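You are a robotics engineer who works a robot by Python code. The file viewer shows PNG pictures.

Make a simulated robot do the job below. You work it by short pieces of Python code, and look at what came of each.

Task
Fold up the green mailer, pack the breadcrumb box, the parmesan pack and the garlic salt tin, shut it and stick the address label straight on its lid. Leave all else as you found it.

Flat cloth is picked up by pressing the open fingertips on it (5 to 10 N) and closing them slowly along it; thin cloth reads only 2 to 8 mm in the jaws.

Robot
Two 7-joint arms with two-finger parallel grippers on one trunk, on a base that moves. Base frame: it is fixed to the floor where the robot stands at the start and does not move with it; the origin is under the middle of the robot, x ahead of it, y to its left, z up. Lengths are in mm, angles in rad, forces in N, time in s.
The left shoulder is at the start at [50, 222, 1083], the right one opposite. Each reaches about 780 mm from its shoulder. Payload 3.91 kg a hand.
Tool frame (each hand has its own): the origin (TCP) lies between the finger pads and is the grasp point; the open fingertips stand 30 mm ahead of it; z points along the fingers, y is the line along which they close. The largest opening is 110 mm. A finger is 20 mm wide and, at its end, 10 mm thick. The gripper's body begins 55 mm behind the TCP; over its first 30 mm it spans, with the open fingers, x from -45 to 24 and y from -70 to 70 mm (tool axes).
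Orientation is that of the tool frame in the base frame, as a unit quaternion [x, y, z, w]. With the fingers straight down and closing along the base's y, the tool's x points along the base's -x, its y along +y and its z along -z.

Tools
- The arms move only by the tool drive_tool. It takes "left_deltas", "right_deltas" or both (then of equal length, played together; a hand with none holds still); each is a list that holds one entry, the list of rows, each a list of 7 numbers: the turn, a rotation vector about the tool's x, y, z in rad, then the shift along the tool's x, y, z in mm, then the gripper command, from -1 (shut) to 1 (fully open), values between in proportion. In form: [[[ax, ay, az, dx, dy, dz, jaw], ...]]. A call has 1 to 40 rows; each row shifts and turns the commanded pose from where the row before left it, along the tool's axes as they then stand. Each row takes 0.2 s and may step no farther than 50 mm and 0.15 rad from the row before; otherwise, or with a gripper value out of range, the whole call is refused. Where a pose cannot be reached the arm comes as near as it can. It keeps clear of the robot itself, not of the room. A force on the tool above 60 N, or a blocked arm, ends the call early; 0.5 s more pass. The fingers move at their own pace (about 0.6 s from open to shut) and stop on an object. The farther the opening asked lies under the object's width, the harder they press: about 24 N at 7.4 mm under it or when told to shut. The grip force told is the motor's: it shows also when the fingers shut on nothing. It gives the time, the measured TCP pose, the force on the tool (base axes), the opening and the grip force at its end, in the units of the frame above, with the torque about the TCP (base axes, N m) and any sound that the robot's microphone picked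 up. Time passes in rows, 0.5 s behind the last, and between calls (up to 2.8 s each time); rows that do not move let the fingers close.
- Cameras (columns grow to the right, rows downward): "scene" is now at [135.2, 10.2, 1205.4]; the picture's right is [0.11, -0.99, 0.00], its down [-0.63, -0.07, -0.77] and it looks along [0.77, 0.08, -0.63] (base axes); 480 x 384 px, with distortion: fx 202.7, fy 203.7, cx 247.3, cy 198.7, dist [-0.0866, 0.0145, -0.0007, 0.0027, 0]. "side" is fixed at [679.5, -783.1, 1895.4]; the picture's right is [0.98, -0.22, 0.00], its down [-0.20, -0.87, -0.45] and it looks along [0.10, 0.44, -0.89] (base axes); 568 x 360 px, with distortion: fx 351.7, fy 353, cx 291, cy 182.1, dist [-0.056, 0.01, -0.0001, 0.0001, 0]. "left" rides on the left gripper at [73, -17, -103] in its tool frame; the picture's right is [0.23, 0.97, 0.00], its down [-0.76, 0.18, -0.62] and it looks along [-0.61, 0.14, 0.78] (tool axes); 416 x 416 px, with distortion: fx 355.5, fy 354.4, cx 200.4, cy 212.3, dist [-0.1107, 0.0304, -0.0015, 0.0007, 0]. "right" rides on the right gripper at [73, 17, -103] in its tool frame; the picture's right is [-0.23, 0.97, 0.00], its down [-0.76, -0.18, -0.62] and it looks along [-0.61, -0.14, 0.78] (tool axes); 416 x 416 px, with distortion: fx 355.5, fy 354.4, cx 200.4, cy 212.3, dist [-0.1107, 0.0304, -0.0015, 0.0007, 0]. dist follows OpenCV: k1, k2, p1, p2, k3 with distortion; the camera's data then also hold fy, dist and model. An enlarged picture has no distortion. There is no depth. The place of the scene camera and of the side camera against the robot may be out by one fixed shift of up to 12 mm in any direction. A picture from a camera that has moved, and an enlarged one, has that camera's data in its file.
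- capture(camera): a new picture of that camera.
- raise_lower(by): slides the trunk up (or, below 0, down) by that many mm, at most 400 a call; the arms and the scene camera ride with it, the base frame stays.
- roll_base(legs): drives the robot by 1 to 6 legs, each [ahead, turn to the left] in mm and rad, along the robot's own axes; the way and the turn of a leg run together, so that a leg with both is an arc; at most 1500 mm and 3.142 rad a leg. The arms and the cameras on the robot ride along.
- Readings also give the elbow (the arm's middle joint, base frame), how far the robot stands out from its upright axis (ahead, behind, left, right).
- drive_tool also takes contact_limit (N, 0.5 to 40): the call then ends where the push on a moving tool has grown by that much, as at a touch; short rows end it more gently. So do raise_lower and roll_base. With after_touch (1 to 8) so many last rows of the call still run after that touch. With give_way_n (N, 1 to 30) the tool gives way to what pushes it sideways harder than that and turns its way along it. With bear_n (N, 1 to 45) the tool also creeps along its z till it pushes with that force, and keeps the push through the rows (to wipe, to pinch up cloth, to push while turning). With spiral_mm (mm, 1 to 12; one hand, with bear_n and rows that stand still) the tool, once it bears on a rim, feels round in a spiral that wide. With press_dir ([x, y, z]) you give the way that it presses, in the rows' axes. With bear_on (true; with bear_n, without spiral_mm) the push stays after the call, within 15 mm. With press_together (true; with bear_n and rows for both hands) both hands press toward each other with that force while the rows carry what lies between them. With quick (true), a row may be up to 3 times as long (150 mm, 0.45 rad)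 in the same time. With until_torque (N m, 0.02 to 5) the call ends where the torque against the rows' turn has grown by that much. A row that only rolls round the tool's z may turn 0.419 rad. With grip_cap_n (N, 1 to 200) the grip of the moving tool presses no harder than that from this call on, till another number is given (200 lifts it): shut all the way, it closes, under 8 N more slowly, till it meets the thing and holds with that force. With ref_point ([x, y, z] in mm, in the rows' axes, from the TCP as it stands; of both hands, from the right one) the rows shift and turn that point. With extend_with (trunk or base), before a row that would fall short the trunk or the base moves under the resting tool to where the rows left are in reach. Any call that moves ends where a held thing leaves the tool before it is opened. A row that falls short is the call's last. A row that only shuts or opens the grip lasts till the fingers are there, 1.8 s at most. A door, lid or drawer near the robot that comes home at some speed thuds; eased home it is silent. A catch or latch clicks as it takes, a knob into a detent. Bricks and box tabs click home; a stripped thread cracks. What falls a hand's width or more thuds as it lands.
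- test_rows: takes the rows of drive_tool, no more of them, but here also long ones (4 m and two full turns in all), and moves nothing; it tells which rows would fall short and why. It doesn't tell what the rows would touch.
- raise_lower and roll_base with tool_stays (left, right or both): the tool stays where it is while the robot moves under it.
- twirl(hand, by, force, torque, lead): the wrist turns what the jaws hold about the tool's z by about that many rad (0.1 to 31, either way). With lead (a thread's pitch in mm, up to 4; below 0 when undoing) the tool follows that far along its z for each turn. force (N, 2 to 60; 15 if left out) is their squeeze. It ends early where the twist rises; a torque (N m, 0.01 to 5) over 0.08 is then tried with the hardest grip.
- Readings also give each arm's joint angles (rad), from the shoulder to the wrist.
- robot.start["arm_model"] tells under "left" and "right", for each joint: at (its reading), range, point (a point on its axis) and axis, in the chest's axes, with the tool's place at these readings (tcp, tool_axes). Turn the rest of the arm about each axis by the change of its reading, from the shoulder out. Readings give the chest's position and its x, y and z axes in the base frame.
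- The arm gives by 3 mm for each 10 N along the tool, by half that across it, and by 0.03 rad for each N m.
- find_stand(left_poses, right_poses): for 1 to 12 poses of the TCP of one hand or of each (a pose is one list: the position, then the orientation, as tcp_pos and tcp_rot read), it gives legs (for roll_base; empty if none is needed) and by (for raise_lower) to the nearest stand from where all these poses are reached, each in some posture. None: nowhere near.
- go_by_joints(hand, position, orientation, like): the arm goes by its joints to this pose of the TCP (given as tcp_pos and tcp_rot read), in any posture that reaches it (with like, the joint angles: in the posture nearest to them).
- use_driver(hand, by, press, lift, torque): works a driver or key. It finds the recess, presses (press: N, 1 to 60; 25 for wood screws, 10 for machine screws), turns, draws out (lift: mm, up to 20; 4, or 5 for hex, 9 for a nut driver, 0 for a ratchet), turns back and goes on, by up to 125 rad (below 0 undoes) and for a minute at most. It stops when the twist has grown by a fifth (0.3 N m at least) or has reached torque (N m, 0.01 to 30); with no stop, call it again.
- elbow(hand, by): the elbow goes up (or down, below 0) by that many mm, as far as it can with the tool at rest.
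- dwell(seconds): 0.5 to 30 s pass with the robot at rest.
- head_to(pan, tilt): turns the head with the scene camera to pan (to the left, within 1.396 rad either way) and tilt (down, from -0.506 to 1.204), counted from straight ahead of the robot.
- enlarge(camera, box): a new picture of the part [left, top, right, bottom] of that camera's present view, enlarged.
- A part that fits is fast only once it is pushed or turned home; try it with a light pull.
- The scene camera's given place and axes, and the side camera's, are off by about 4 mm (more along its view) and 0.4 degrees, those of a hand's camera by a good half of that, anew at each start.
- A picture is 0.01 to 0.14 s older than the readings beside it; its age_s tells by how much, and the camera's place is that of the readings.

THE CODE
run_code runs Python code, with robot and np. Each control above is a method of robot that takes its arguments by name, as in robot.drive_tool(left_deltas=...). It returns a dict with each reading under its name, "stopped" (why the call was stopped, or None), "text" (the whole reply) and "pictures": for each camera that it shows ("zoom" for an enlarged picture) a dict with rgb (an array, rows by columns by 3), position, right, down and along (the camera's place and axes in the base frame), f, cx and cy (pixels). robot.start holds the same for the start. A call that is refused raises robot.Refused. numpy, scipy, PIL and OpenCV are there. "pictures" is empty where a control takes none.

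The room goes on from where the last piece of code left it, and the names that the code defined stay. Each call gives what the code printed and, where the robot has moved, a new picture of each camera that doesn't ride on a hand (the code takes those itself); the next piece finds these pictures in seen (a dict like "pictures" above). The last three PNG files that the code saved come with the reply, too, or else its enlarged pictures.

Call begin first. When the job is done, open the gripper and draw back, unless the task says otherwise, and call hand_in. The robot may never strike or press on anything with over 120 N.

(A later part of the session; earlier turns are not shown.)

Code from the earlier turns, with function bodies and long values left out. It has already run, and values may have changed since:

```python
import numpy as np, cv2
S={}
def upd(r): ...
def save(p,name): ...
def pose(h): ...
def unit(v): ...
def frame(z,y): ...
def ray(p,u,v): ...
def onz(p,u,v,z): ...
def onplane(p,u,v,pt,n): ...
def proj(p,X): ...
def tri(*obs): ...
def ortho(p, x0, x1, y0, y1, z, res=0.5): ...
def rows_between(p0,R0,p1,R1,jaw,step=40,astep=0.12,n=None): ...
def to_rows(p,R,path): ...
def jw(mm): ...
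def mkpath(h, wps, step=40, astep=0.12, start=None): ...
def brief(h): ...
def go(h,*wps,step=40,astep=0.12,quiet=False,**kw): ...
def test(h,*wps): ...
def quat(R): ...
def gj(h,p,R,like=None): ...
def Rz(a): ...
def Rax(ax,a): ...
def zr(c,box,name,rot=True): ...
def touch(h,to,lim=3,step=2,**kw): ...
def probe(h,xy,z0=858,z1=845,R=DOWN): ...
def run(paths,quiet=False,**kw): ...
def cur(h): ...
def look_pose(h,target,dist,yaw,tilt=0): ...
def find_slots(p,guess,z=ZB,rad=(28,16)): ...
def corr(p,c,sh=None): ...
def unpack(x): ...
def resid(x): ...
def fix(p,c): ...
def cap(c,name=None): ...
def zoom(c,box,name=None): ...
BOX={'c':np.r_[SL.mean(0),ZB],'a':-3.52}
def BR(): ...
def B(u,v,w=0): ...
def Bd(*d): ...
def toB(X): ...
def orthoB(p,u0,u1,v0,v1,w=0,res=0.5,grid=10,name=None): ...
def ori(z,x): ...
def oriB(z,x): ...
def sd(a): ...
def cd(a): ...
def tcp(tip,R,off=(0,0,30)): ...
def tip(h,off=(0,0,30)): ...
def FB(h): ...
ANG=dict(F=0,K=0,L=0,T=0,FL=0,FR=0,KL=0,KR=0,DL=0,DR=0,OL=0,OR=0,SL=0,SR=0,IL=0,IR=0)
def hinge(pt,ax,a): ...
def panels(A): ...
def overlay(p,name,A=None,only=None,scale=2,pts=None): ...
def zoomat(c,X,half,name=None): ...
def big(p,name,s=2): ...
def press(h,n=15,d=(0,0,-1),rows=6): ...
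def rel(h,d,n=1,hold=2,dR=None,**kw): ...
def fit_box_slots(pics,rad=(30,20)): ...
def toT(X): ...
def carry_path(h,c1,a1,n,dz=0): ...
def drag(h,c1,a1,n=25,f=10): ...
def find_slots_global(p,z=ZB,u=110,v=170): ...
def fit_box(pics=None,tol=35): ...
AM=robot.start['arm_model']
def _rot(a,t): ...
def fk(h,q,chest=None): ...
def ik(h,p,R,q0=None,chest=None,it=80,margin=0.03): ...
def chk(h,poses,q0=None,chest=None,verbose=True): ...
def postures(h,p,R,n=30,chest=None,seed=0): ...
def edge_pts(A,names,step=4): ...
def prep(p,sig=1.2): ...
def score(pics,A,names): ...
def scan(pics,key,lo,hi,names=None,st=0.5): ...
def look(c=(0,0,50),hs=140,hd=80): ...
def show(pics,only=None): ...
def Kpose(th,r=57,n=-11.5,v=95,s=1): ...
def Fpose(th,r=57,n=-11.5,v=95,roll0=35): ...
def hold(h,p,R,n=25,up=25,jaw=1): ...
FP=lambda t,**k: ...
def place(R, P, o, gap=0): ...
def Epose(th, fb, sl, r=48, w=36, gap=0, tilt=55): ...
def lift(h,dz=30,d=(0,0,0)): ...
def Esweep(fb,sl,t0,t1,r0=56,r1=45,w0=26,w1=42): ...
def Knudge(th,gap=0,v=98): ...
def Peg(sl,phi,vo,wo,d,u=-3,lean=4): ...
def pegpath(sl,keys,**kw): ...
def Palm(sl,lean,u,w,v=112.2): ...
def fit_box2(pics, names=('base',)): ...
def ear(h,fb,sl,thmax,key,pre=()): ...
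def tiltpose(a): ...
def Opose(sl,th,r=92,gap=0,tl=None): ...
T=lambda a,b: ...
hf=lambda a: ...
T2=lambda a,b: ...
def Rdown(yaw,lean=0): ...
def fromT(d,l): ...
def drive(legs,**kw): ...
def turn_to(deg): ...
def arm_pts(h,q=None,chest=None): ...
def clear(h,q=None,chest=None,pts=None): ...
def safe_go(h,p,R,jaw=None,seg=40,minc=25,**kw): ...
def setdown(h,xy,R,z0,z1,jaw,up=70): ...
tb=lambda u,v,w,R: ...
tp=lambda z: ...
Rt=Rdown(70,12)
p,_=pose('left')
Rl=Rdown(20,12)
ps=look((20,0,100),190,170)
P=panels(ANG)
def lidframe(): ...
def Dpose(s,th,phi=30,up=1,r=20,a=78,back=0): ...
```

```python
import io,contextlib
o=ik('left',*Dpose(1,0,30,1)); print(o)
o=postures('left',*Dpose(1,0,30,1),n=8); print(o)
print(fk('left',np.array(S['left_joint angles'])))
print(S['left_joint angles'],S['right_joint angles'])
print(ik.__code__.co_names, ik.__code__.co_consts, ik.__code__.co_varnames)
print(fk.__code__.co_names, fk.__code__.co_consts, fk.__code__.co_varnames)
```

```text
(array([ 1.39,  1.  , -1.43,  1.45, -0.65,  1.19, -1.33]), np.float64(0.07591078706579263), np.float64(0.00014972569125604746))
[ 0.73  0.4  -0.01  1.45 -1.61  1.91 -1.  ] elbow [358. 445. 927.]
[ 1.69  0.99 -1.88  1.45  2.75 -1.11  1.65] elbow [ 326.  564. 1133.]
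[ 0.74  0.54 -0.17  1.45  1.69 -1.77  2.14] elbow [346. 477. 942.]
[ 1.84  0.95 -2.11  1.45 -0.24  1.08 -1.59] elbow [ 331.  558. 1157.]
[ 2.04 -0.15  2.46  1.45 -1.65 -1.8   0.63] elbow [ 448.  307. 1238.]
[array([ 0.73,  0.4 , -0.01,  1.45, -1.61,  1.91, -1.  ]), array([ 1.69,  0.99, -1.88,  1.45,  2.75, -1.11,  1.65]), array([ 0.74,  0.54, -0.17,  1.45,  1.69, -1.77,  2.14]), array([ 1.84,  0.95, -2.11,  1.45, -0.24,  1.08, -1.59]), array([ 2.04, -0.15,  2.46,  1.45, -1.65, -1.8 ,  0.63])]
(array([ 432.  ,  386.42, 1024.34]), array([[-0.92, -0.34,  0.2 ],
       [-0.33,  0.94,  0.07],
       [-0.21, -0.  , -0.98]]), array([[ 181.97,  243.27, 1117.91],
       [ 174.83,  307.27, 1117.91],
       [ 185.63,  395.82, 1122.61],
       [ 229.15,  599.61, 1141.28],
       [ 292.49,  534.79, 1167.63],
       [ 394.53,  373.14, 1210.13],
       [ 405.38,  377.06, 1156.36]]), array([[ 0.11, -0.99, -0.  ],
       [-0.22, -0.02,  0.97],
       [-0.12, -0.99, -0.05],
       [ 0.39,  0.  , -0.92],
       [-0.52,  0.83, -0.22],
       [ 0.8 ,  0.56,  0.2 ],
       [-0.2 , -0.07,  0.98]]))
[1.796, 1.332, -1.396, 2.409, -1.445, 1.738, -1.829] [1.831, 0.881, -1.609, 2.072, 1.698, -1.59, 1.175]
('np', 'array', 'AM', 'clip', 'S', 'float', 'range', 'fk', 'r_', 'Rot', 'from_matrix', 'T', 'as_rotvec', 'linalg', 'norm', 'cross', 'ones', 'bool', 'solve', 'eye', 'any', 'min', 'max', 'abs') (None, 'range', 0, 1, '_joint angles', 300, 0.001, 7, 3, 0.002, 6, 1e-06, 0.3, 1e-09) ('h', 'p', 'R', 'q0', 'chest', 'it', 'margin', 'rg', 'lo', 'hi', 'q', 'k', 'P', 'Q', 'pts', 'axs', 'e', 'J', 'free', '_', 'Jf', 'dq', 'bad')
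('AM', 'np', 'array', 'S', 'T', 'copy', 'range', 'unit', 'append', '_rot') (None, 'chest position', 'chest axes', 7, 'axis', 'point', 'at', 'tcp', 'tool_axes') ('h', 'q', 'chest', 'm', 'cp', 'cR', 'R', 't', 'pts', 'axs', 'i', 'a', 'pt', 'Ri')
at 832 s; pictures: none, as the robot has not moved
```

```python
rng=np.random.default_rng(0)
def marg(h,q):
    rg=np.array(AM[h]['range']); return np.min(np.minimum(q-rg[:,0],rg[:,1]-q))
def improve(h,p,R,q,n=6,sh=np.zeros(3)):
    best=q;mb=marg(h,q)
    for i in range(n):
        q2,e,ea=ik(h,p+sh,R,q0=best+rng.normal(0,0.15,7),it=30)
        if e<1 and ea<0.01 and marg(h,q2)>mb and np.abs(q2-q).max()<0.4: best=q2;mb=marg(h,q2)
    return best
def follow(h,poses,q,sh=np.zeros(3)):
    out=[]
    for p,R in poses:
        q,e,ea=ik(h,p+sh,R,q0=q,it=50)
        if e<1 and ea<0.01: q=improve(h,p,R,q,sh=sh); out.append((marg(h,q),q))
        else: out.append((-e/100-ea,q))
    return out
import time
t0=time.time()
qL=np.array([1.5,1.0,-1.5,1.45,-0.65,1.19,-1.33])
for back in (0,100):
  for dz in (0,100):
    for phi in (20,35,50):
      for up in (1,-1):
        sh=Bd(back,0,-dz)
        poses=[Dpose(1,th,phi,up) for th in range(0,126,25)]
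        res=[]
        for q0 in ([1.5,1.0,-1.5,1.45,-0.65,1.19,-1.33 if up>0 else 1.8],[1.69,0.99,-1.88,1.45,2.5,-1.11,1.65 if up>0 else -1.5]):
            o=follow('left',poses,np.array(q0),sh); res.append(np.round([m for m,_ in o],2))
        print(back,dz,phi,up,res[0],res[1])
print(time.time()-t0)
```

```text
0 0 20 1 [0.86 0.63 0.16 0.06 0.14 0.07] [ 0.16  0.41 -0.04 -0.34  0.11  0.17]
0 0 20 -1 [0.86 0.63 0.25 0.06 0.14 0.12] [ 0.05  0.32 -0.04 -0.34  0.15  0.16]
0 0 35 1 [0.86 0.63 0.3  0.13 0.2  0.32] [ 0.42  0.63 -0.34 -1.21  0.18  0.09]
0 0 35 -1 [ 0.85  0.63 -0.34 -1.21  0.2   0.38] [0.41 0.63 0.3  0.13 0.15 0.36]
0 0 50 1 [0.79 0.67 0.41 0.29 0.34 0.5 ] [ 0.67  0.4  -0.34 -1.17 -1.88 -0.27]
0 0 50 -1 [ 0.79  0.43 -0.34 -1.17 -1.88  0.35] [0.55 0.67 0.41 0.29 0.34 0.5 ]
0 100 20 1 [0.87 0.77 0.41 0.23 0.3  0.34] [0.04 0.27 0.35 0.03 0.15 0.16]
0 100 20 -1 [0.86 0.77 0.41 0.23 0.3  0.09] [0.22 0.32 0.29 0.03 0.21 0.14]
0 100 35 1 [ 0.93  0.71  0.38 -0.02  0.17  0.16] [ 0.4   0.71  0.08  0.15 -0.43 -1.44]
0 100 35 -1 [0.93 0.71 0.07 0.22 0.29 0.21] [0.26 0.65 0.38 0.22 0.29 0.24]
0 100 50 1 [0.9  0.7  0.44 0.32 0.37 0.41] [ 0.51  0.49 -0.38 -1.12  0.16  0.11]
0 100 50 -1 [ 0.91  0.44 -0.38 -1.12  0.37  0.48] [0.6  0.7  0.44 0.32 0.37 0.19]
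100 0 20 1 [0.54 1.1  0.27 0.14 0.32 0.31] [ 0.34  0.68  0.11  0.15 -0.41 -1.36]
100 0 20 -1 [0.54 0.87 0.34 0.17 0.5  0.29] [0.17 0.54 0.65 0.44 0.47 0.09]
100 0 35 1 [0.58 1.03 0.72 0.49 0.51 0.44] [ 0.32  0.51  0.03 -0.85 -1.36  0.14]
100 0 35 -1 [ 0.62  0.8   0.03 -0.85  0.35  0.45] [0.27 0.43 0.24 0.53 0.58 0.38]
100 0 50 1 [0.6  0.93 0.86 0.71 0.6  0.5 ] [ 0.5   0.63  0.04 -0.8  -1.54 -2.11]
100 0 50 -1 [ 0.57  0.61  0.04 -0.8  -1.54  0.32] [0.36 0.68 0.85 0.71 0.65 0.44]
100 100 20 1 [-0.02 -0.79 -1.6  -2.29  0.4   0.32] [-0.02 -0.79 -1.6  -2.29 -2.06 -1.57]
100 100 20 -1 [-0.02 -0.79 -1.6  -2.29 -2.02 -1.4 ] [-0.02 -0.79 -1.6  -2.29 -2.51  0.29]
100 100 35 1 [0.55 0.97 0.07 0.07 0.43 0.45] [ 0.34  0.62  0.03 -0.46  0.07  0.31]
100 100 35 -1 [ 0.55  0.98 -0.03  0.15  0.28  0.46] [0.44 0.64 0.79 0.61 0.61 0.32]
100 100 50 1 [0.72 0.64 0.26 0.41 0.62 0.57] [ 0.46  0.69 -0.03 -0.76 -1.35 -1.91]
100 100 50 -1 [ 0.71  0.71 -0.03 -0.76 -1.35  0.18] [0.4  0.79 0.64 0.73 0.75 0.58]
5.343591213226318
at 832 s; pictures: none, as the robot has not moved
```

```python
drive([[-80,0]])
print(S['robot x, y, heading'],S['chest position'])
for h,s in (('left',1),('right',-1)):
  for up in (1,-1):
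    for phi in (35,45):
        poses=[Dpose(s,0,phi,up,back=60)]+[Dpose(s,th,phi,up) for th in range(0,126,25)]
        p0,R0=pose(h); 
        pre=[(a,b) for a,b,*_ in rows_between(p0,R0,*poses[0],-1,n=10)]
        o=follow(h,pre+poses,np.array(S[h+'_joint angles']))
        print(h,up,phi,np.round([m for m,_ in o],2),[clear(h,q) for m,q in o[10:13]] if h=='right' else '')
```

```text
base 71.6 70.5 6.5 T [-318.21 -189.05] None []
[71.6, 70.5, 0.114] [68.0, 72.2, 1118.1]
left 1 35 [0.26 0.42 0.54 0.56 0.57 0.58 0.57 0.57 0.56 0.53 0.54 0.66 0.84 0.51 0.45 0.49 0.4 ] 
left 1 45 [0.25 0.39 0.53 0.55 0.56 0.57 0.58 0.58 0.57 0.55 0.55 0.67 0.76 0.63 0.56 0.61 0.5 ] 
left -1 35 [ 0.16  0.23  0.32  0.21 -0.12 -0.7  -1.07 -1.3  -1.87 -2.57 -0.27 -0.39 -1.14 -1.86 -2.55  0.1   0.3 ] 
left -1 45 [ 0.17  0.25  0.34  0.24 -0.06 -0.46 -0.81 -1.17 -1.51 -1.88 -1.88 -0.55 -0.63  0.03  0.56  0.61  0.36] 
right 1 35 [ 0.58  0.61  0.61  0.61  0.56  0.55  0.54  0.52  0.55  0.57  0.57  0.67  0.52 -0.18 -0.92 -1.58  0.09] [(67, 19), (96, 18), (116, 18)]
right 1 45 [ 0.58  0.6   0.62  0.62  0.61  0.58  0.55  0.54  0.56  0.57  0.57  0.67  0.43 -0.15 -0.88 -1.51  0.03] [(100, 18), (115, 17), (135, 18)]
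right -1 35 [0.47 0.51 0.56 0.63 0.72 0.83 0.84 0.78 0.69 0.57 0.57 0.67 0.97 0.64 0.53 0.49 0.4 ] [(67, 19), (96, 18), (111, 18)]
right -1 45 [0.48 0.53 0.59 0.67 0.76 0.84 0.82 0.75 0.68 0.56 0.57 0.67 1.01 0.74 0.65 0.57 0.42] [(100, 18), (115, 17), (125, 17)]
at 833 s; pictures: scene, side
```

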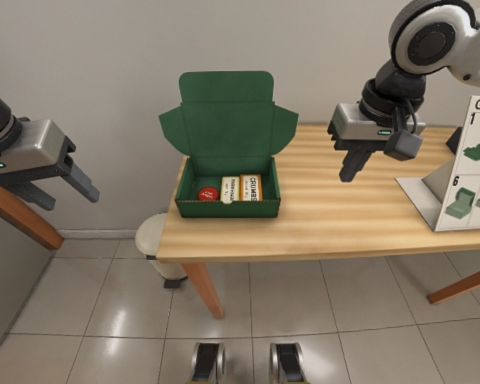

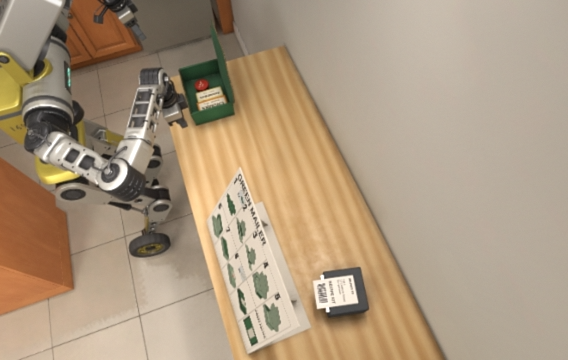

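```python
PH=36
DP=lambda s,th,back=0,**k: Dpose(s,th,PH,1 if s>0 else -1,back=back,**k)
pL,RL=DP(1,0,back=65); pR,RR=DP(-1,0,back=65)
go('left',(pL+Bd(-60,30,20),RL,jw(36)),(pL,RL,jw(36)),step=30,grip_cap_n=200)
safe_go('right',pR+Bd(-60,0,20),RR,jw(36))
go('right',(pR,RR,jw(36)),step=20,grip_cap_n=200)
l=cap('left'); r=cap('right'); s_=zoomat('scene',B(40,0,130),220)
show([l,r,s_],only=['L','T','DL','DR','F','OL','OR'])
```

```text
left: p=[ 610.8  378.3 1021.9] z=[ 0.07 -0.81 -0.59] y=[-0.99 -0.12  0.05] F=[-0.4 -0.1  0. ] open=35.8 grip=0.0
  right: p=[ 598.   -27.6 1044.7] z=[-0.13  0.8  -0.59] y=[-0.99 -0.13  0.05] F=[-0.2 -0.3  0.2] open=36.2 grip=0.0
  clear (79, 20) elbow [381.9, -323.3, 1093.5] joints [1.403, 0.819, -1.189, 1.354, 2.241, -1.36, -1.061]
  right: p=[ 660.6  -18.1 1024. ] z=[-0.13  0.8  -0.59] y=[-0.99 -0.13  0.05] F=[1.2 0.3 1. ] open=36.2 grip=0.1
at 847 s; pictures: scene, side, a.png, b.png, c.png
```

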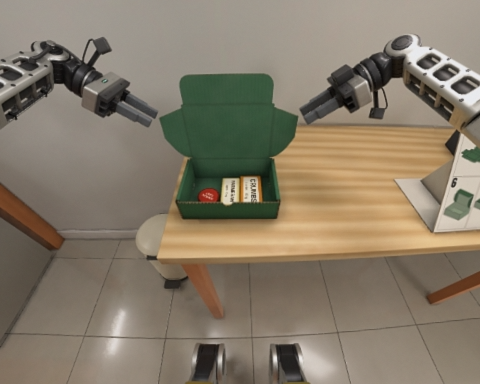

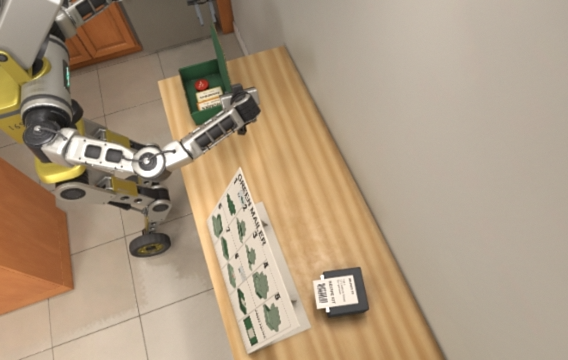

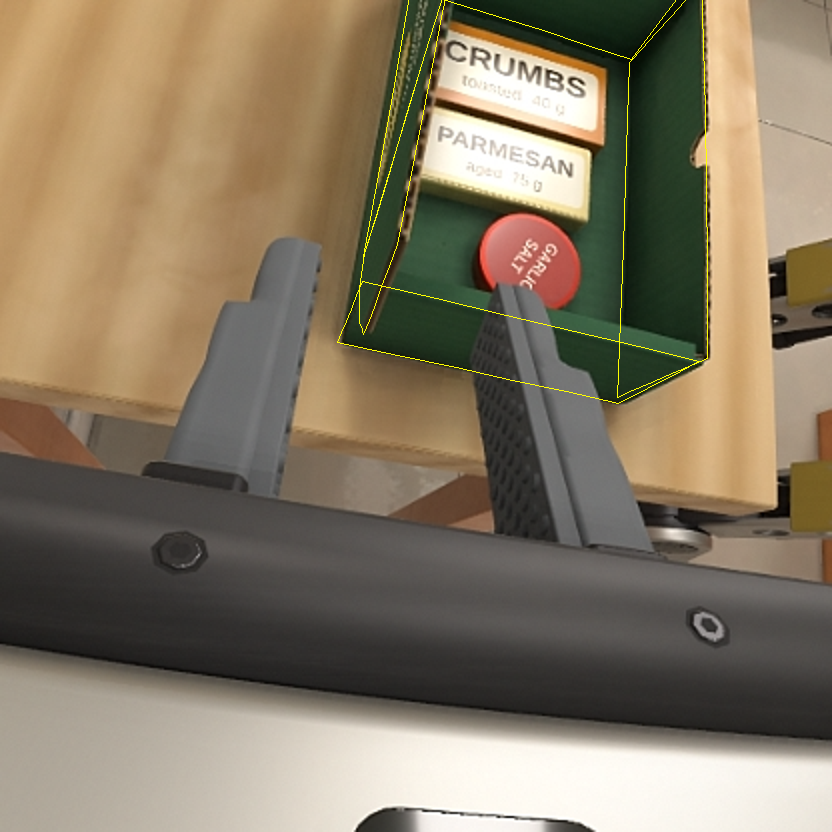

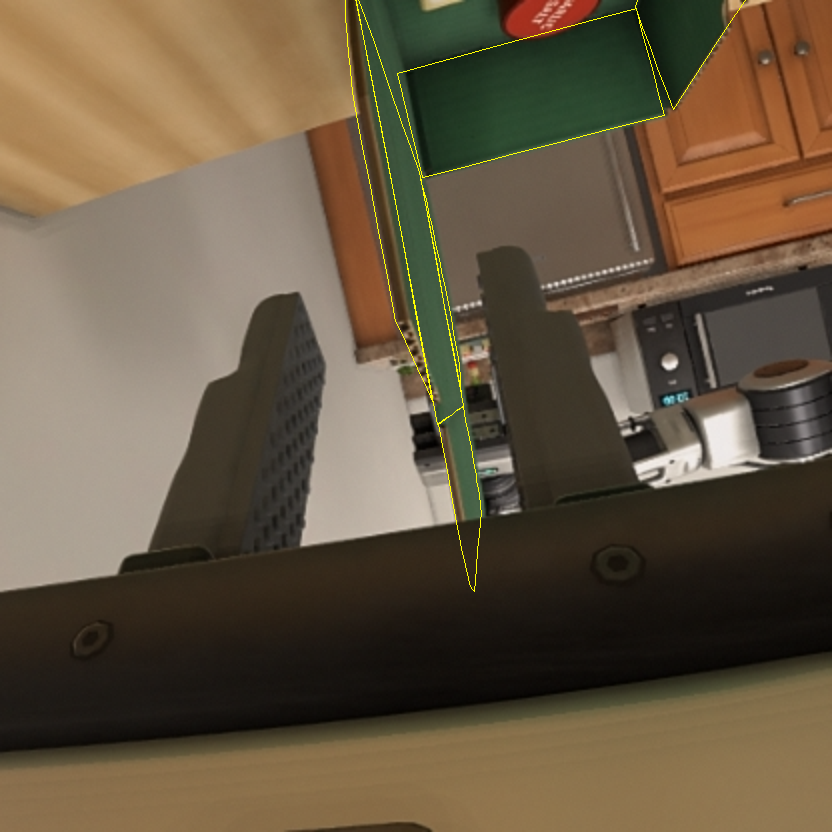

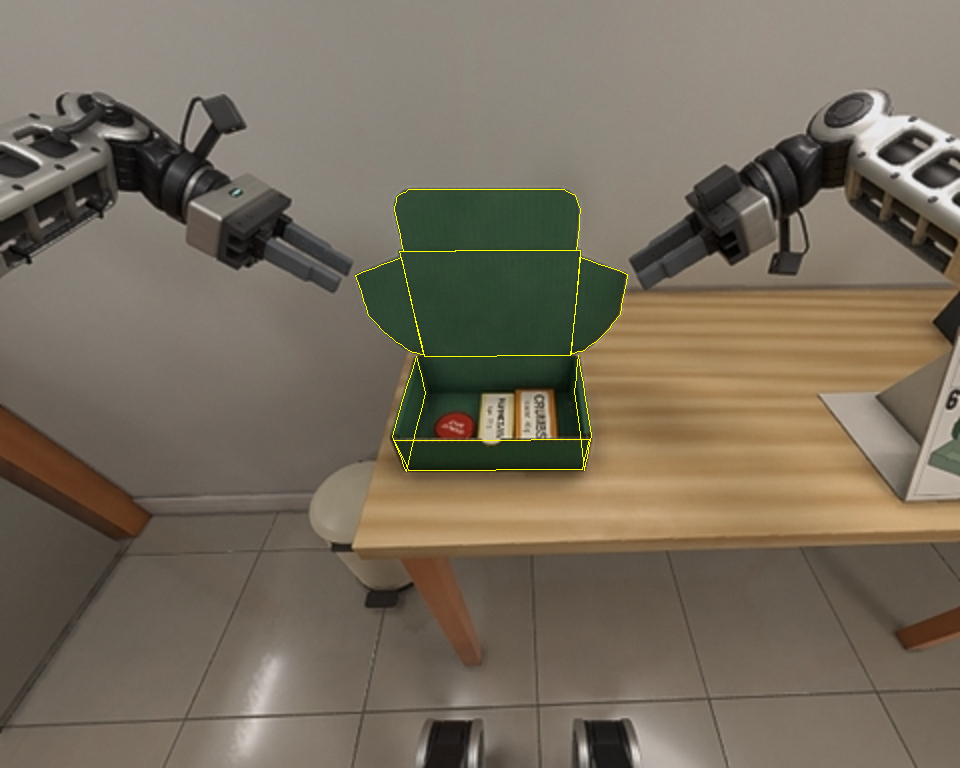

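```python
LF=list(lidframe()); LF[0]=LF[0]-1.3*LF[2]
def Dpose(s,th,phi=30,up=1,r=20,a=78,back=0):
    h,e,no=LF; t=np.radians(th); f=np.radians(phi)
    vv=np.array([0,s,0.]); d=np.cos(t)*vv-np.sin(t)*no
    z=-np.cos(f)*d-np.sin(f)*e; x=up*(np.cos(f)*e-np.sin(f)*d)
    R=oriB(z,x); tp=h+vv*103.5+e*a+d*r-z*back
    return tcp(B(*tp),R),R
print(mkpath('left',[(*DP(1,0,back=30),jw(36))],step=12)[0])
def both(L,R_,**kw):
    d={}
    if L: d['left']=L
    if R_: d['right']=R_
    return run(d,**kw)
both([(*DP(1,0,back=b),jw(30)) for b in np.linspace(60,0,9)],[(*DP(-1,0,back=b),jw(30)) for b in np.linspace(60,0,9)],contact_limit=4)
both([(*DP(1,0),jw(j)) for j in (20,12,8,5,2,2,2)],[(*DP(-1,0),jw(j)) for j in (20,12,8,5,2,2,2)])
s_=zoomat('scene',B(40,0,130),200); l=cap('left'); r=cap('right')
show([l,r,s_],only=['L','T','DL','DR'])
```

```text
(array([ 611.38,  369.21, 1015.79]), array([[ 0.11, -0.99,  0.07],
       [-0.58, -0.12, -0.81],
       [ 0.81,  0.04, -0.59]]), -0.34545454545454546)
  left: p=[617.1 325.  985. ] z=[ 0.07 -0.81 -0.59] y=[-0.99 -0.12  0.05] F=[-0.8 -0.3 -0.1] open=29.4 grip=0.0
  right: p=[652.9  32.9 984.2] z=[-0.12  0.8  -0.59] y=[-0.99 -0.12  0.04] F=[-0.3  0.2 -0.6] open=29.9 grip=0.0
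  left: p=[613.4 327.5 986.3] z=[ 0.07 -0.81 -0.59] y=[-0.99 -0.12  0.04] F=[ 0.1 -0.1  0.1] open=2.5 grip=23.8
  right: p=[650.2  34.4 984.4] z=[-0.12  0.8  -0.59] y=[-0.99 -0.12  0.04] F=[-0.4 -0.3 -0.2] open=2.3 grip=24.0
at 852 s; pictures: scene, side, a.png, b.png, c.png
```

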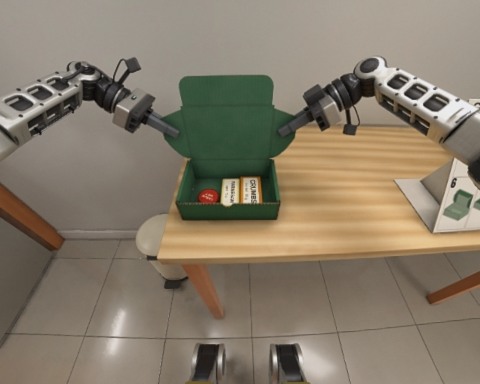

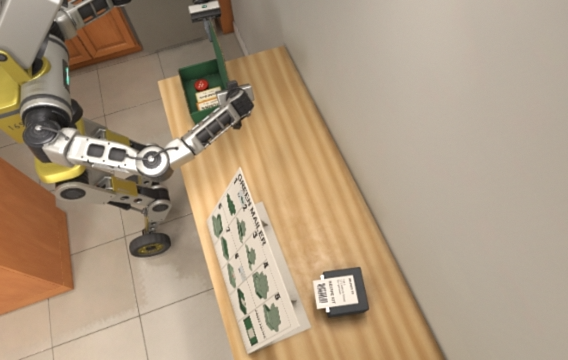

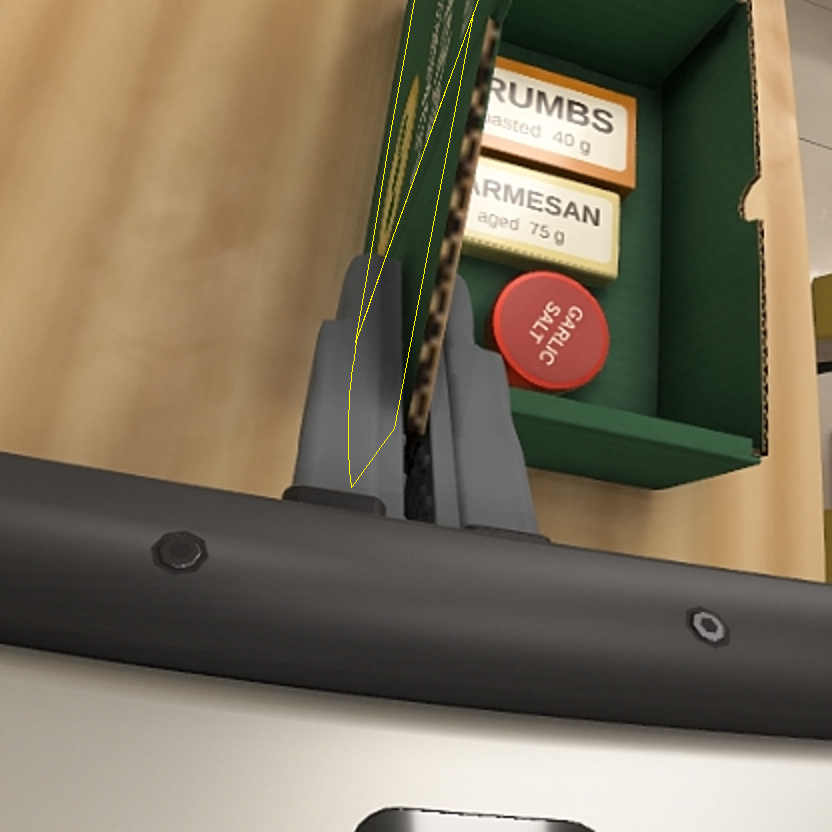

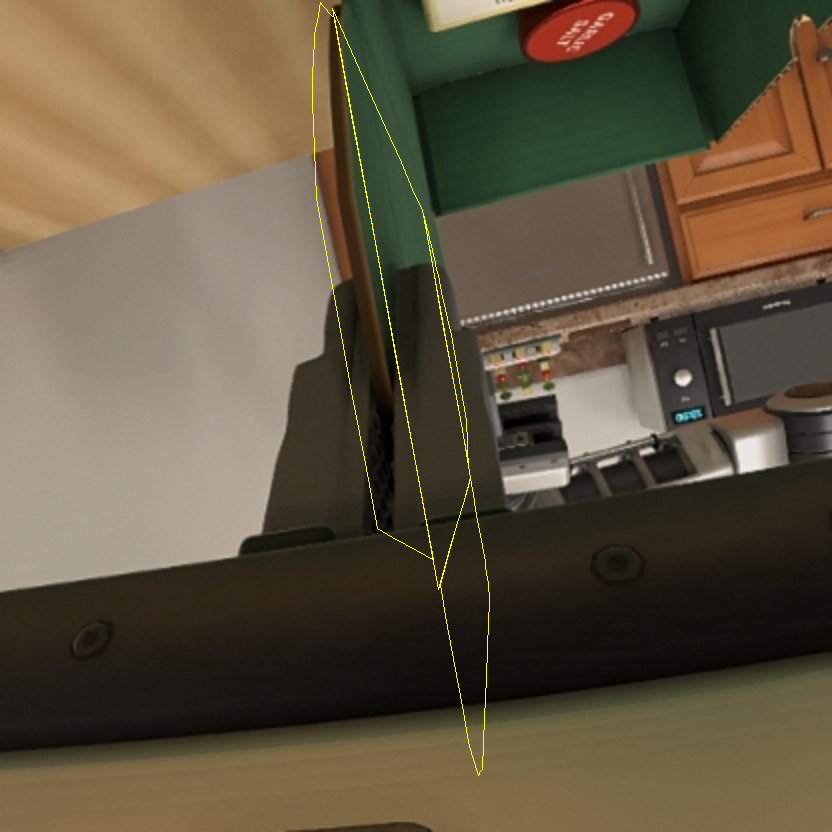

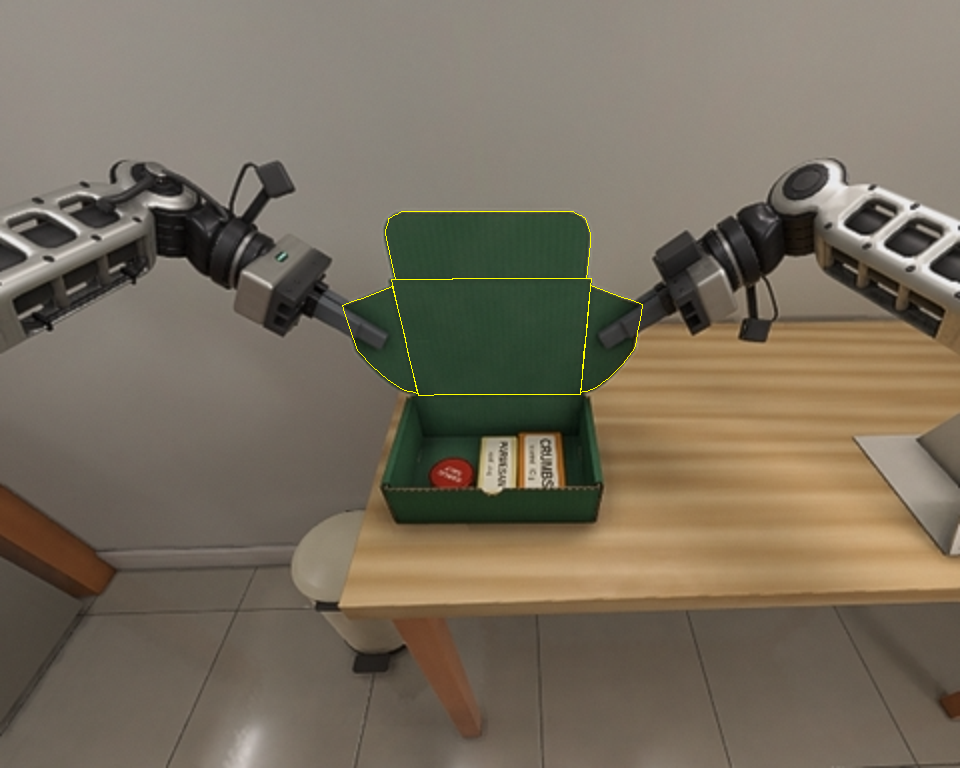

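```python
def st():
    for h in ('left','right'):
        print('   ',h,'F',FB(h).round(1),'T',np.round(S[h+'_wrist_torque'],2),'open',S[h+'_opening'],'grip',S[h+'_finger_force'])
def swing(l,r,n,jaw=-1,**kw):
    both([(*DP(1,t),jaw) for t in np.linspace(l[0],l[1],n+1)[1:]],[(*DP(-1,t),jaw) for t in np.linspace(r[0],r[1],n+1)[1:]],quiet=True,**kw); st()
swing((0,0),(0,0),4,grip_cap_n=12)
swing((0,25),(0,25),10)
swing((25,50),(25,50),10)
s_=zoomat('scene',B(40,0,130),200)
ANG['DL']=ANG['DR']=50
show([s_],only=['L','T','DL','DR','F','OL','OR'])
```

```text
left F [-0.2 -0.9  2. ] T [-0.06  0.08  0.02] open 2.9 grip 12.6
    right F [-0.9  1.2 -1.6] T [-0.04  0.03  0.  ] open 2.6 grip 12.8
    left F [ 0.6 -0.5  1. ] T [-0.2  -0.03 -0.12] open 2.9 grip 12.7
    right F [-0.3  2.4 -1.9] T [-0.06 -0.04  0.16] open 2.6 grip 12.2
    left F [ 0.4 -0.9  3.5] T [-0.19 -0.09 -0.11] open 2.9 grip 12.5
    right F [-0.6  0.3 -1. ] T [ 0.01 -0.04  0.12] open 2.6 grip 13.1
at 858 s; pictures: scene, side, a.png
```

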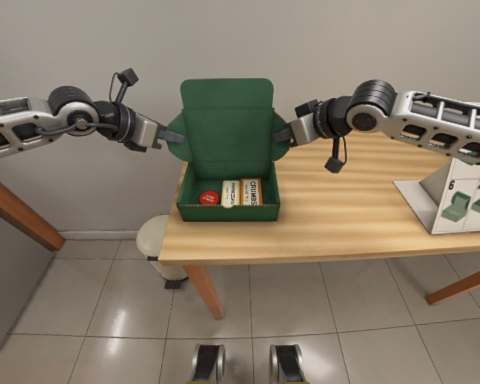

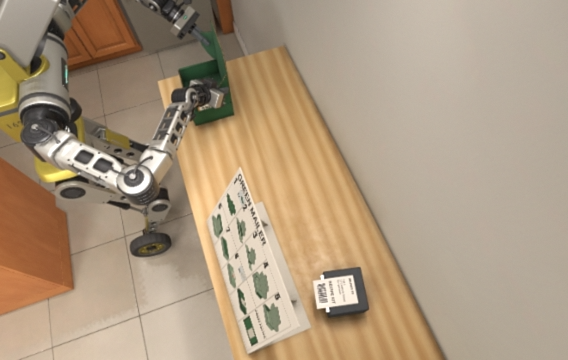

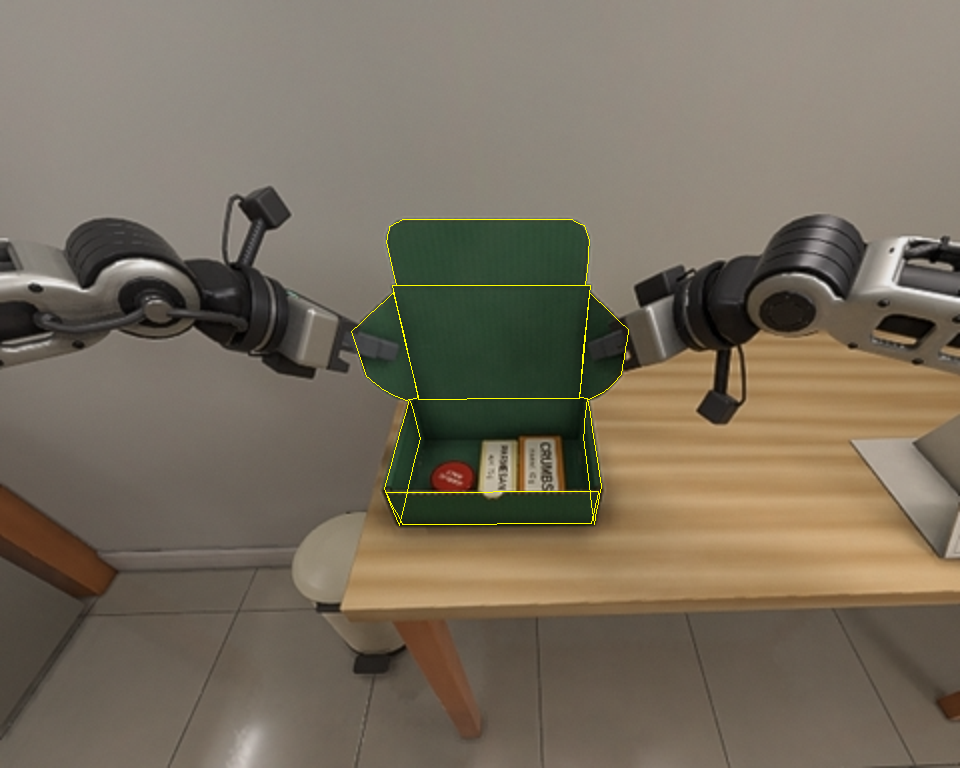

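```python
swing((50,62),(50,58),5)
swing((62,90),(58,58),10)
swing((90,114),(58,58),10)
s1=zoomat('scene',B(40,0,130),200)
swing((114,114),(58,58),3)
swing((114,84),(58,58),10)
ANG['DL']=114;ANG['DR']=58
overlay(s1,'a.png',only=['L','T','DL','DR','F','OL','OR'])
both([(*DP(1,84),jw(j)) for j in (8,14,20,24,24)],None)
l=cap('left'); s_=zoomat('scene',B(40,40,130),150)
scan([l,s_],'DL',70,100,names=['DL'])
overlay(l,'b.png',only=['L','DL']); overlay(s_,'c.png',only=['L','DL'])
```

```text
left F [-0.8 -0.4  4.6] T [-0.2   0.02 -0.05] open 2.9 grip 12.5
    right F [ 0.1 -1.4 -1.2] T [ 0.14 -0.08  0.06] open 2.6 grip 13.0
    left F [0.5 2.2 4.2] T [ 0.06 -0.02  0.07] open 2.9 grip 12.6
    right F [ 1.1 -3.3  0.3] T [ 0.08 -0.17 -0.01] open 2.6 grip 12.2
    left F [-1.3  5.6  4.4] T [0.01 0.15 0.17] open 2.9 grip 12.5
    right F [-0.3 -4.9  0.9] T [ 0.04 -0.21 -0.09] open 2.6 grip 12.8
    left F [-1.6  7.   6.5] T [-0.05  0.12  0.24] open 2.9 grip 12.6
    right F [-1.  -6.2 -1. ] T [ 0.04 -0.13 -0.12] open 2.6 grip 12.8
    left F [0.1 5.4 5.5] T [ 0.17 -0.06  0.23] open 3.0 grip 12.9
    right F [-0.5 -6.8 -0.2] T [-0.1  -0.14 -0.2 ] open 2.6 grip 12.4
  left: p=[576.7 277.  985.3] z=[ 0.78 -0.   -0.63] y=[ 0.   -1.    0.01] F=[-1.1  0.  -0.4] open=23.6 grip=0.1
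     err [ 0.46 -4.59 -1.78] 0.017
DL = 81.5 score 0.458 next 0.309 at 75.0
at 868 s; pictures: scene, side, a.png, b.png, c.png
```

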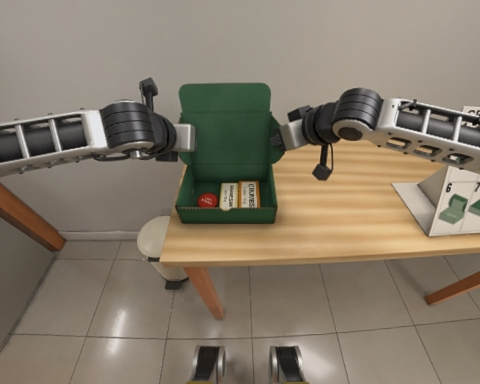

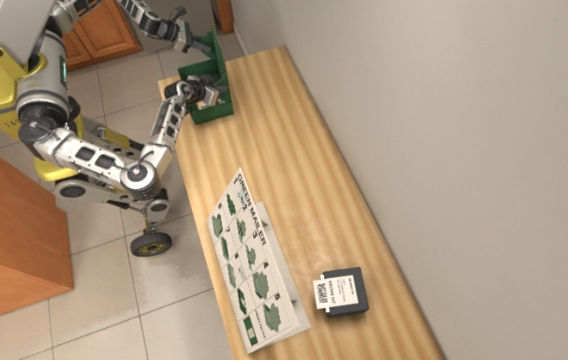

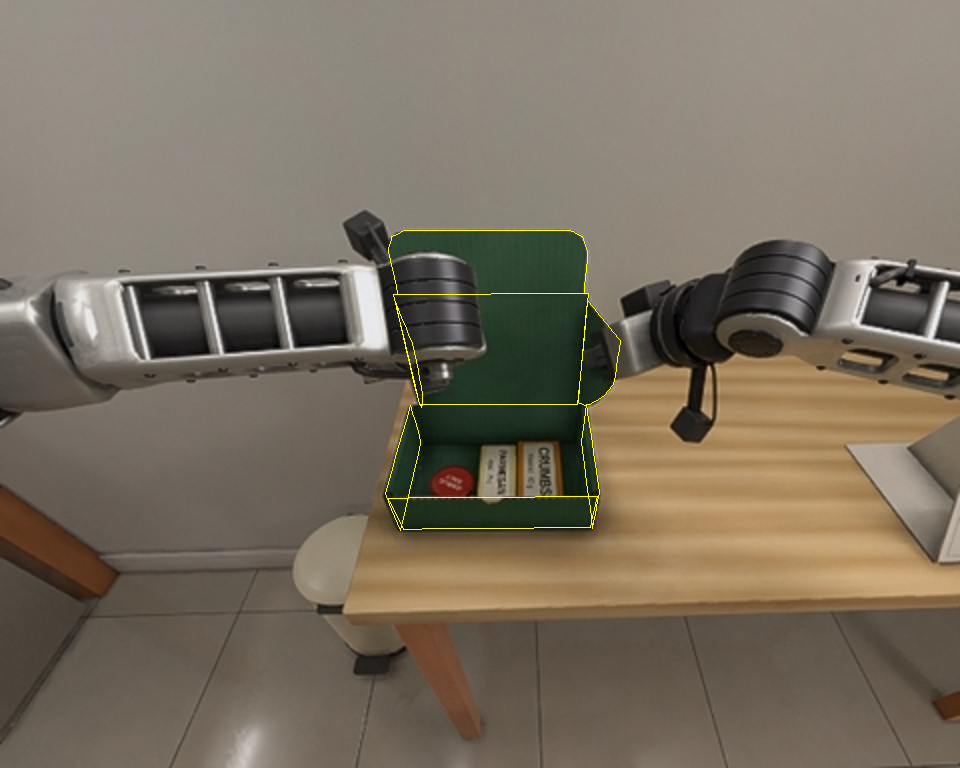

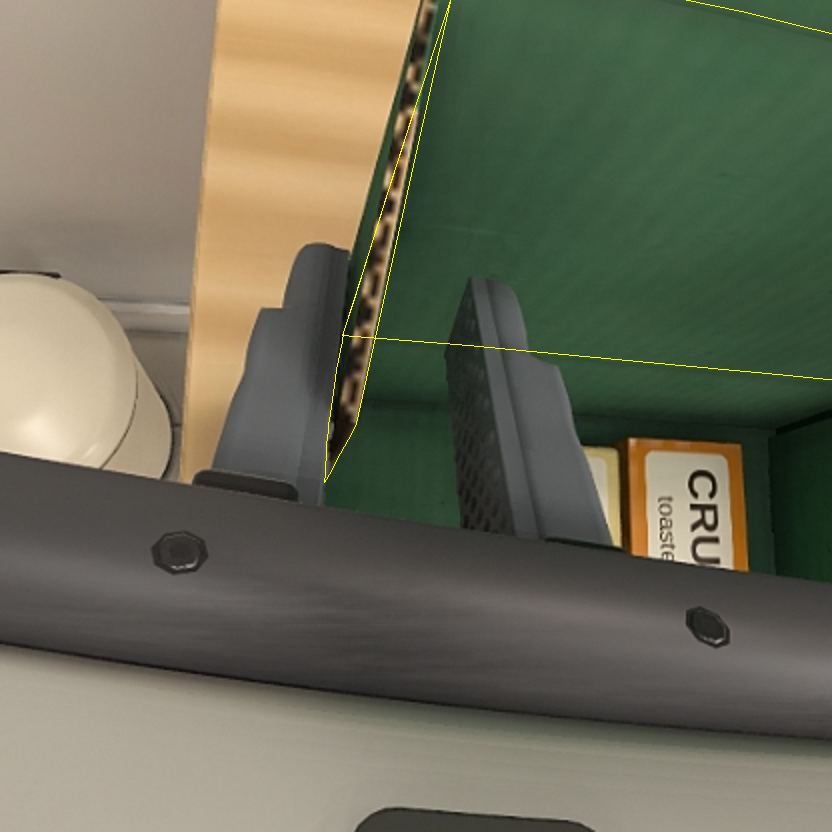

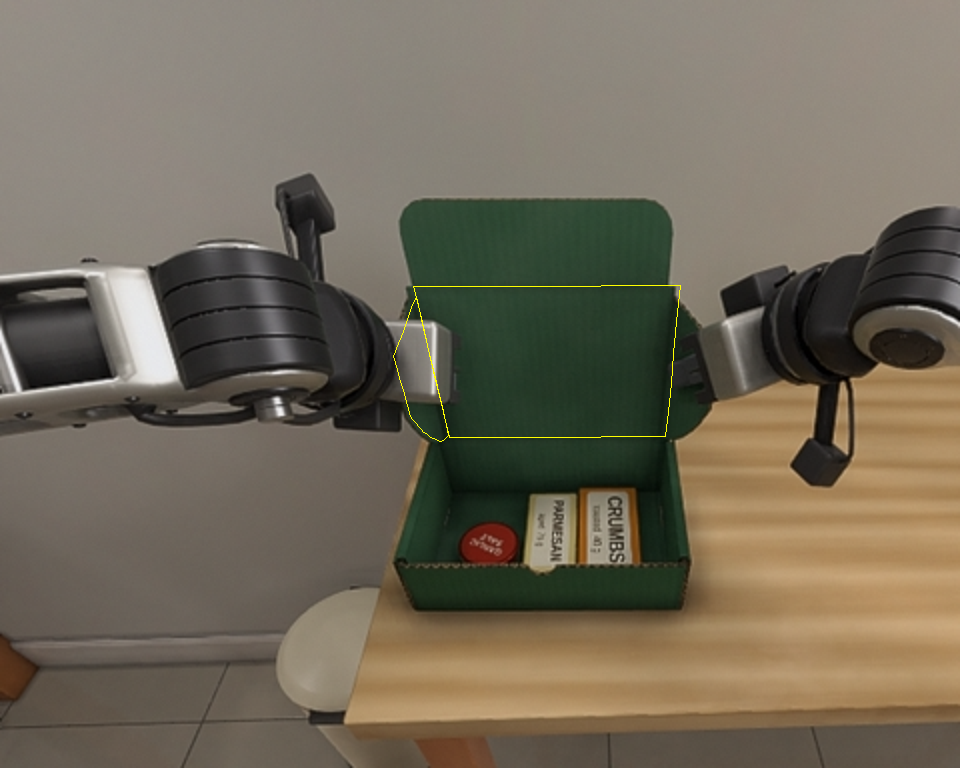

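```python
s2=zoomat('side',B(0,0,100),170); r=cap('right')
fit_box2([s_,s2],['OL','OR','IL','IR','L','T'])
scan([s_,s2],'L',-6,6,names=['L','T'])
scan([l,s_,s2],'DL',70,100,names=['DL'])
print(toT(B(0,116,0)),toT(B(74,116,0)),toT(B(-74,116,0)))
overlay(l,'a.png',only=['L','DL']); overlay(s_,'b.png',only=['L','DL','T','OL','OR','F']); overlay(s2,'c.png',only=['L','DL','T','OL','OR','F','DR'])
brief('left');brief('right'); print(toB(pose('left')[0]),toB(DP(1,84)[0]))
```

```text
box [551.27 173.04 823.3 ] 6.617632147641624 0.5947811813696756
L = -0.5 score 0.558 next 0.298 at 6.0
DL = 84.5 score 0.727 next 0.606 at 78.0
[174.12 -39.16] [248.1  -41.08] [100.15 -37.25]
  left: p=[576.7 277.  985.3] z=[ 0.78 -0.   -0.63] y=[ 0.   -1.    0.01] F=[-1.1  0.  -0.4] open=23.6 grip=0.1
  right: p=[612.   52.2 986.7] z=[ 0.59  0.51 -0.62] y=[-0.64  0.77  0.03] F=[-0.2  0.6 -1.5] open=2.6 grip=12.6
[ 37.24 100.34 162.  ] [ 34.95 108.13 163.78]
at 868 s; pictures: a.png, b.png, c.png
```

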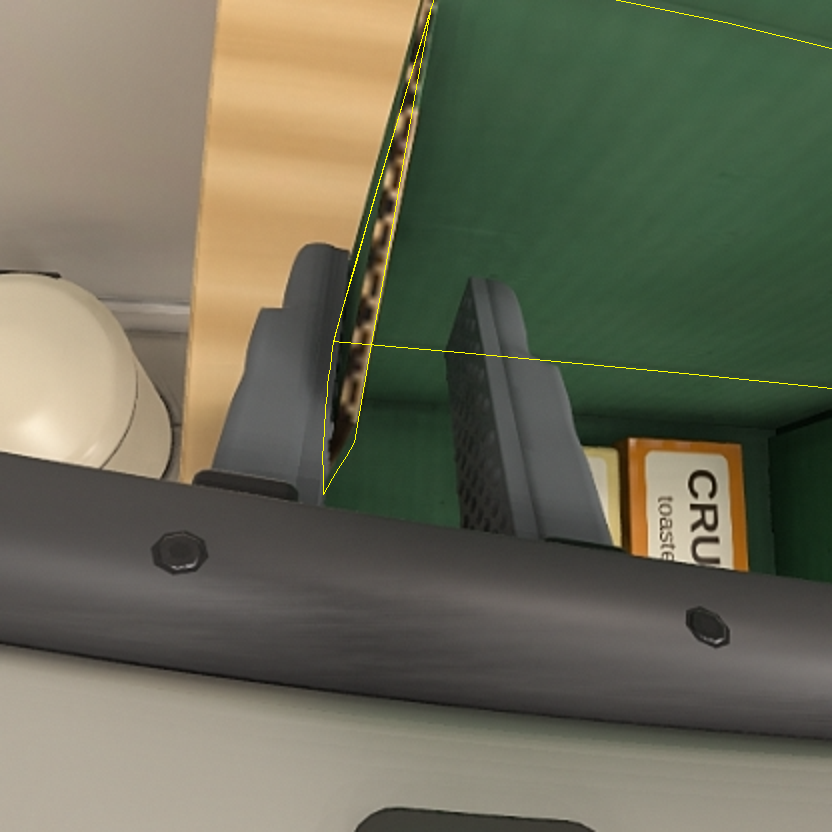

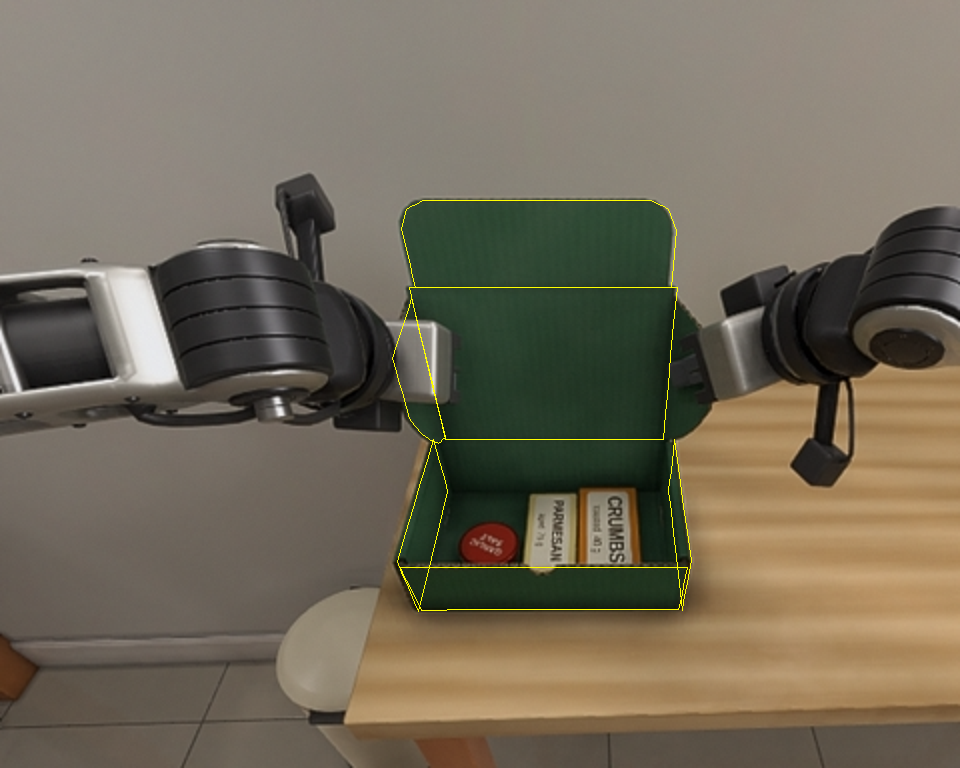

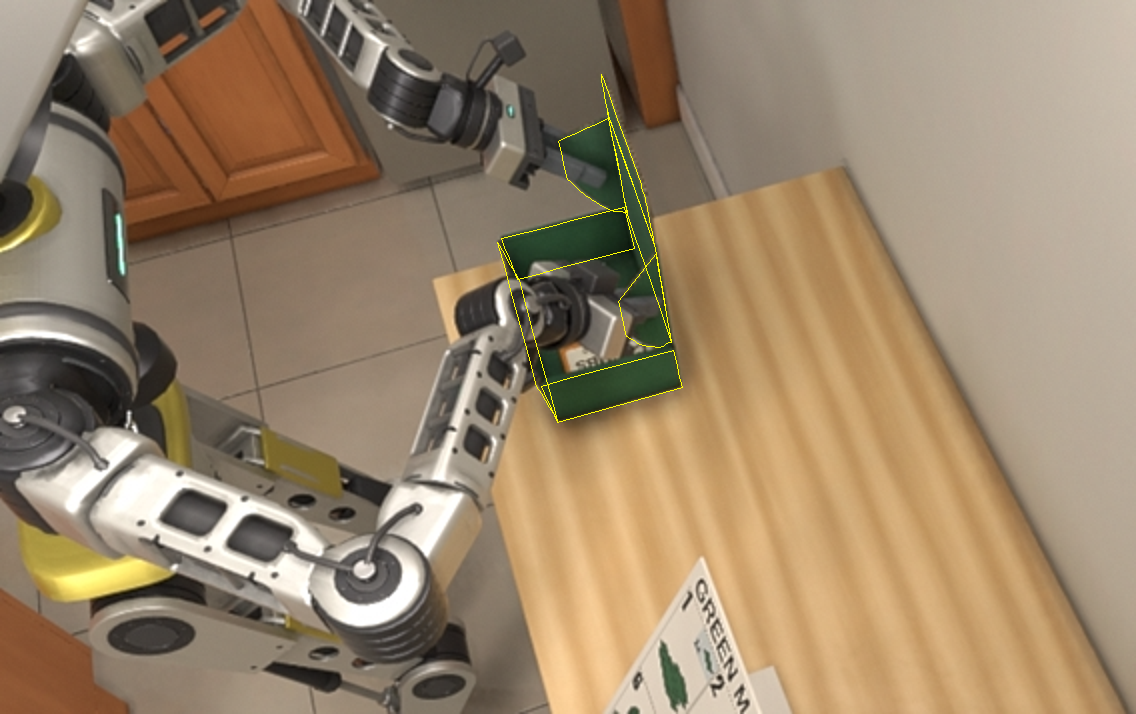

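```python
print(toB(pose('right')[0]),toB(DP(-1,58)[0]))
both([(*DP(1,84.5),jw(24))]*3,None); print(toB(pose('left')[0]),toB(DP(1,84.5)[0]))
both([(*DP(1,84.5),jw(j)) for j in (16,10,6,0,0,0,0)],None,grip_cap_n=12); st()
print(toB(pose('left')[0]),toB(pose('right')[0]))
```

```text
[  46.4  -127.03  163.4 ] [  41.43 -126.96  163.5 ]
  left: p=[573.2 284.4 985.9] z=[ 0.78  0.01 -0.62] y=[ 0.02 -1.    0.01] F=[-0.9  0.  -1. ] open=23.5 grip=0.0
[ 34.62 108.09 162.6 ] [ 34.91 107.74 163.78]
  left: p=[573.2 285.8 987.6] z=[ 0.78  0.02 -0.62] y=[ 0.03 -1.    0.  ] F=[-1.4  3.2  0.3] open=2.7 grip=12.0
    left F [-1.   3.3  0.3] T [ 0.04 -0.02  0.1 ] open 2.7 grip 12.0
    right F [-0.6 -2.8 -0.8] T [-0.11  0.02 -0.05] open 2.6 grip 12.4
[ 34.78 109.49 164.3 ] [  47.53 -127.66  163.7 ]
at 872 s; pictures: scene, side
```

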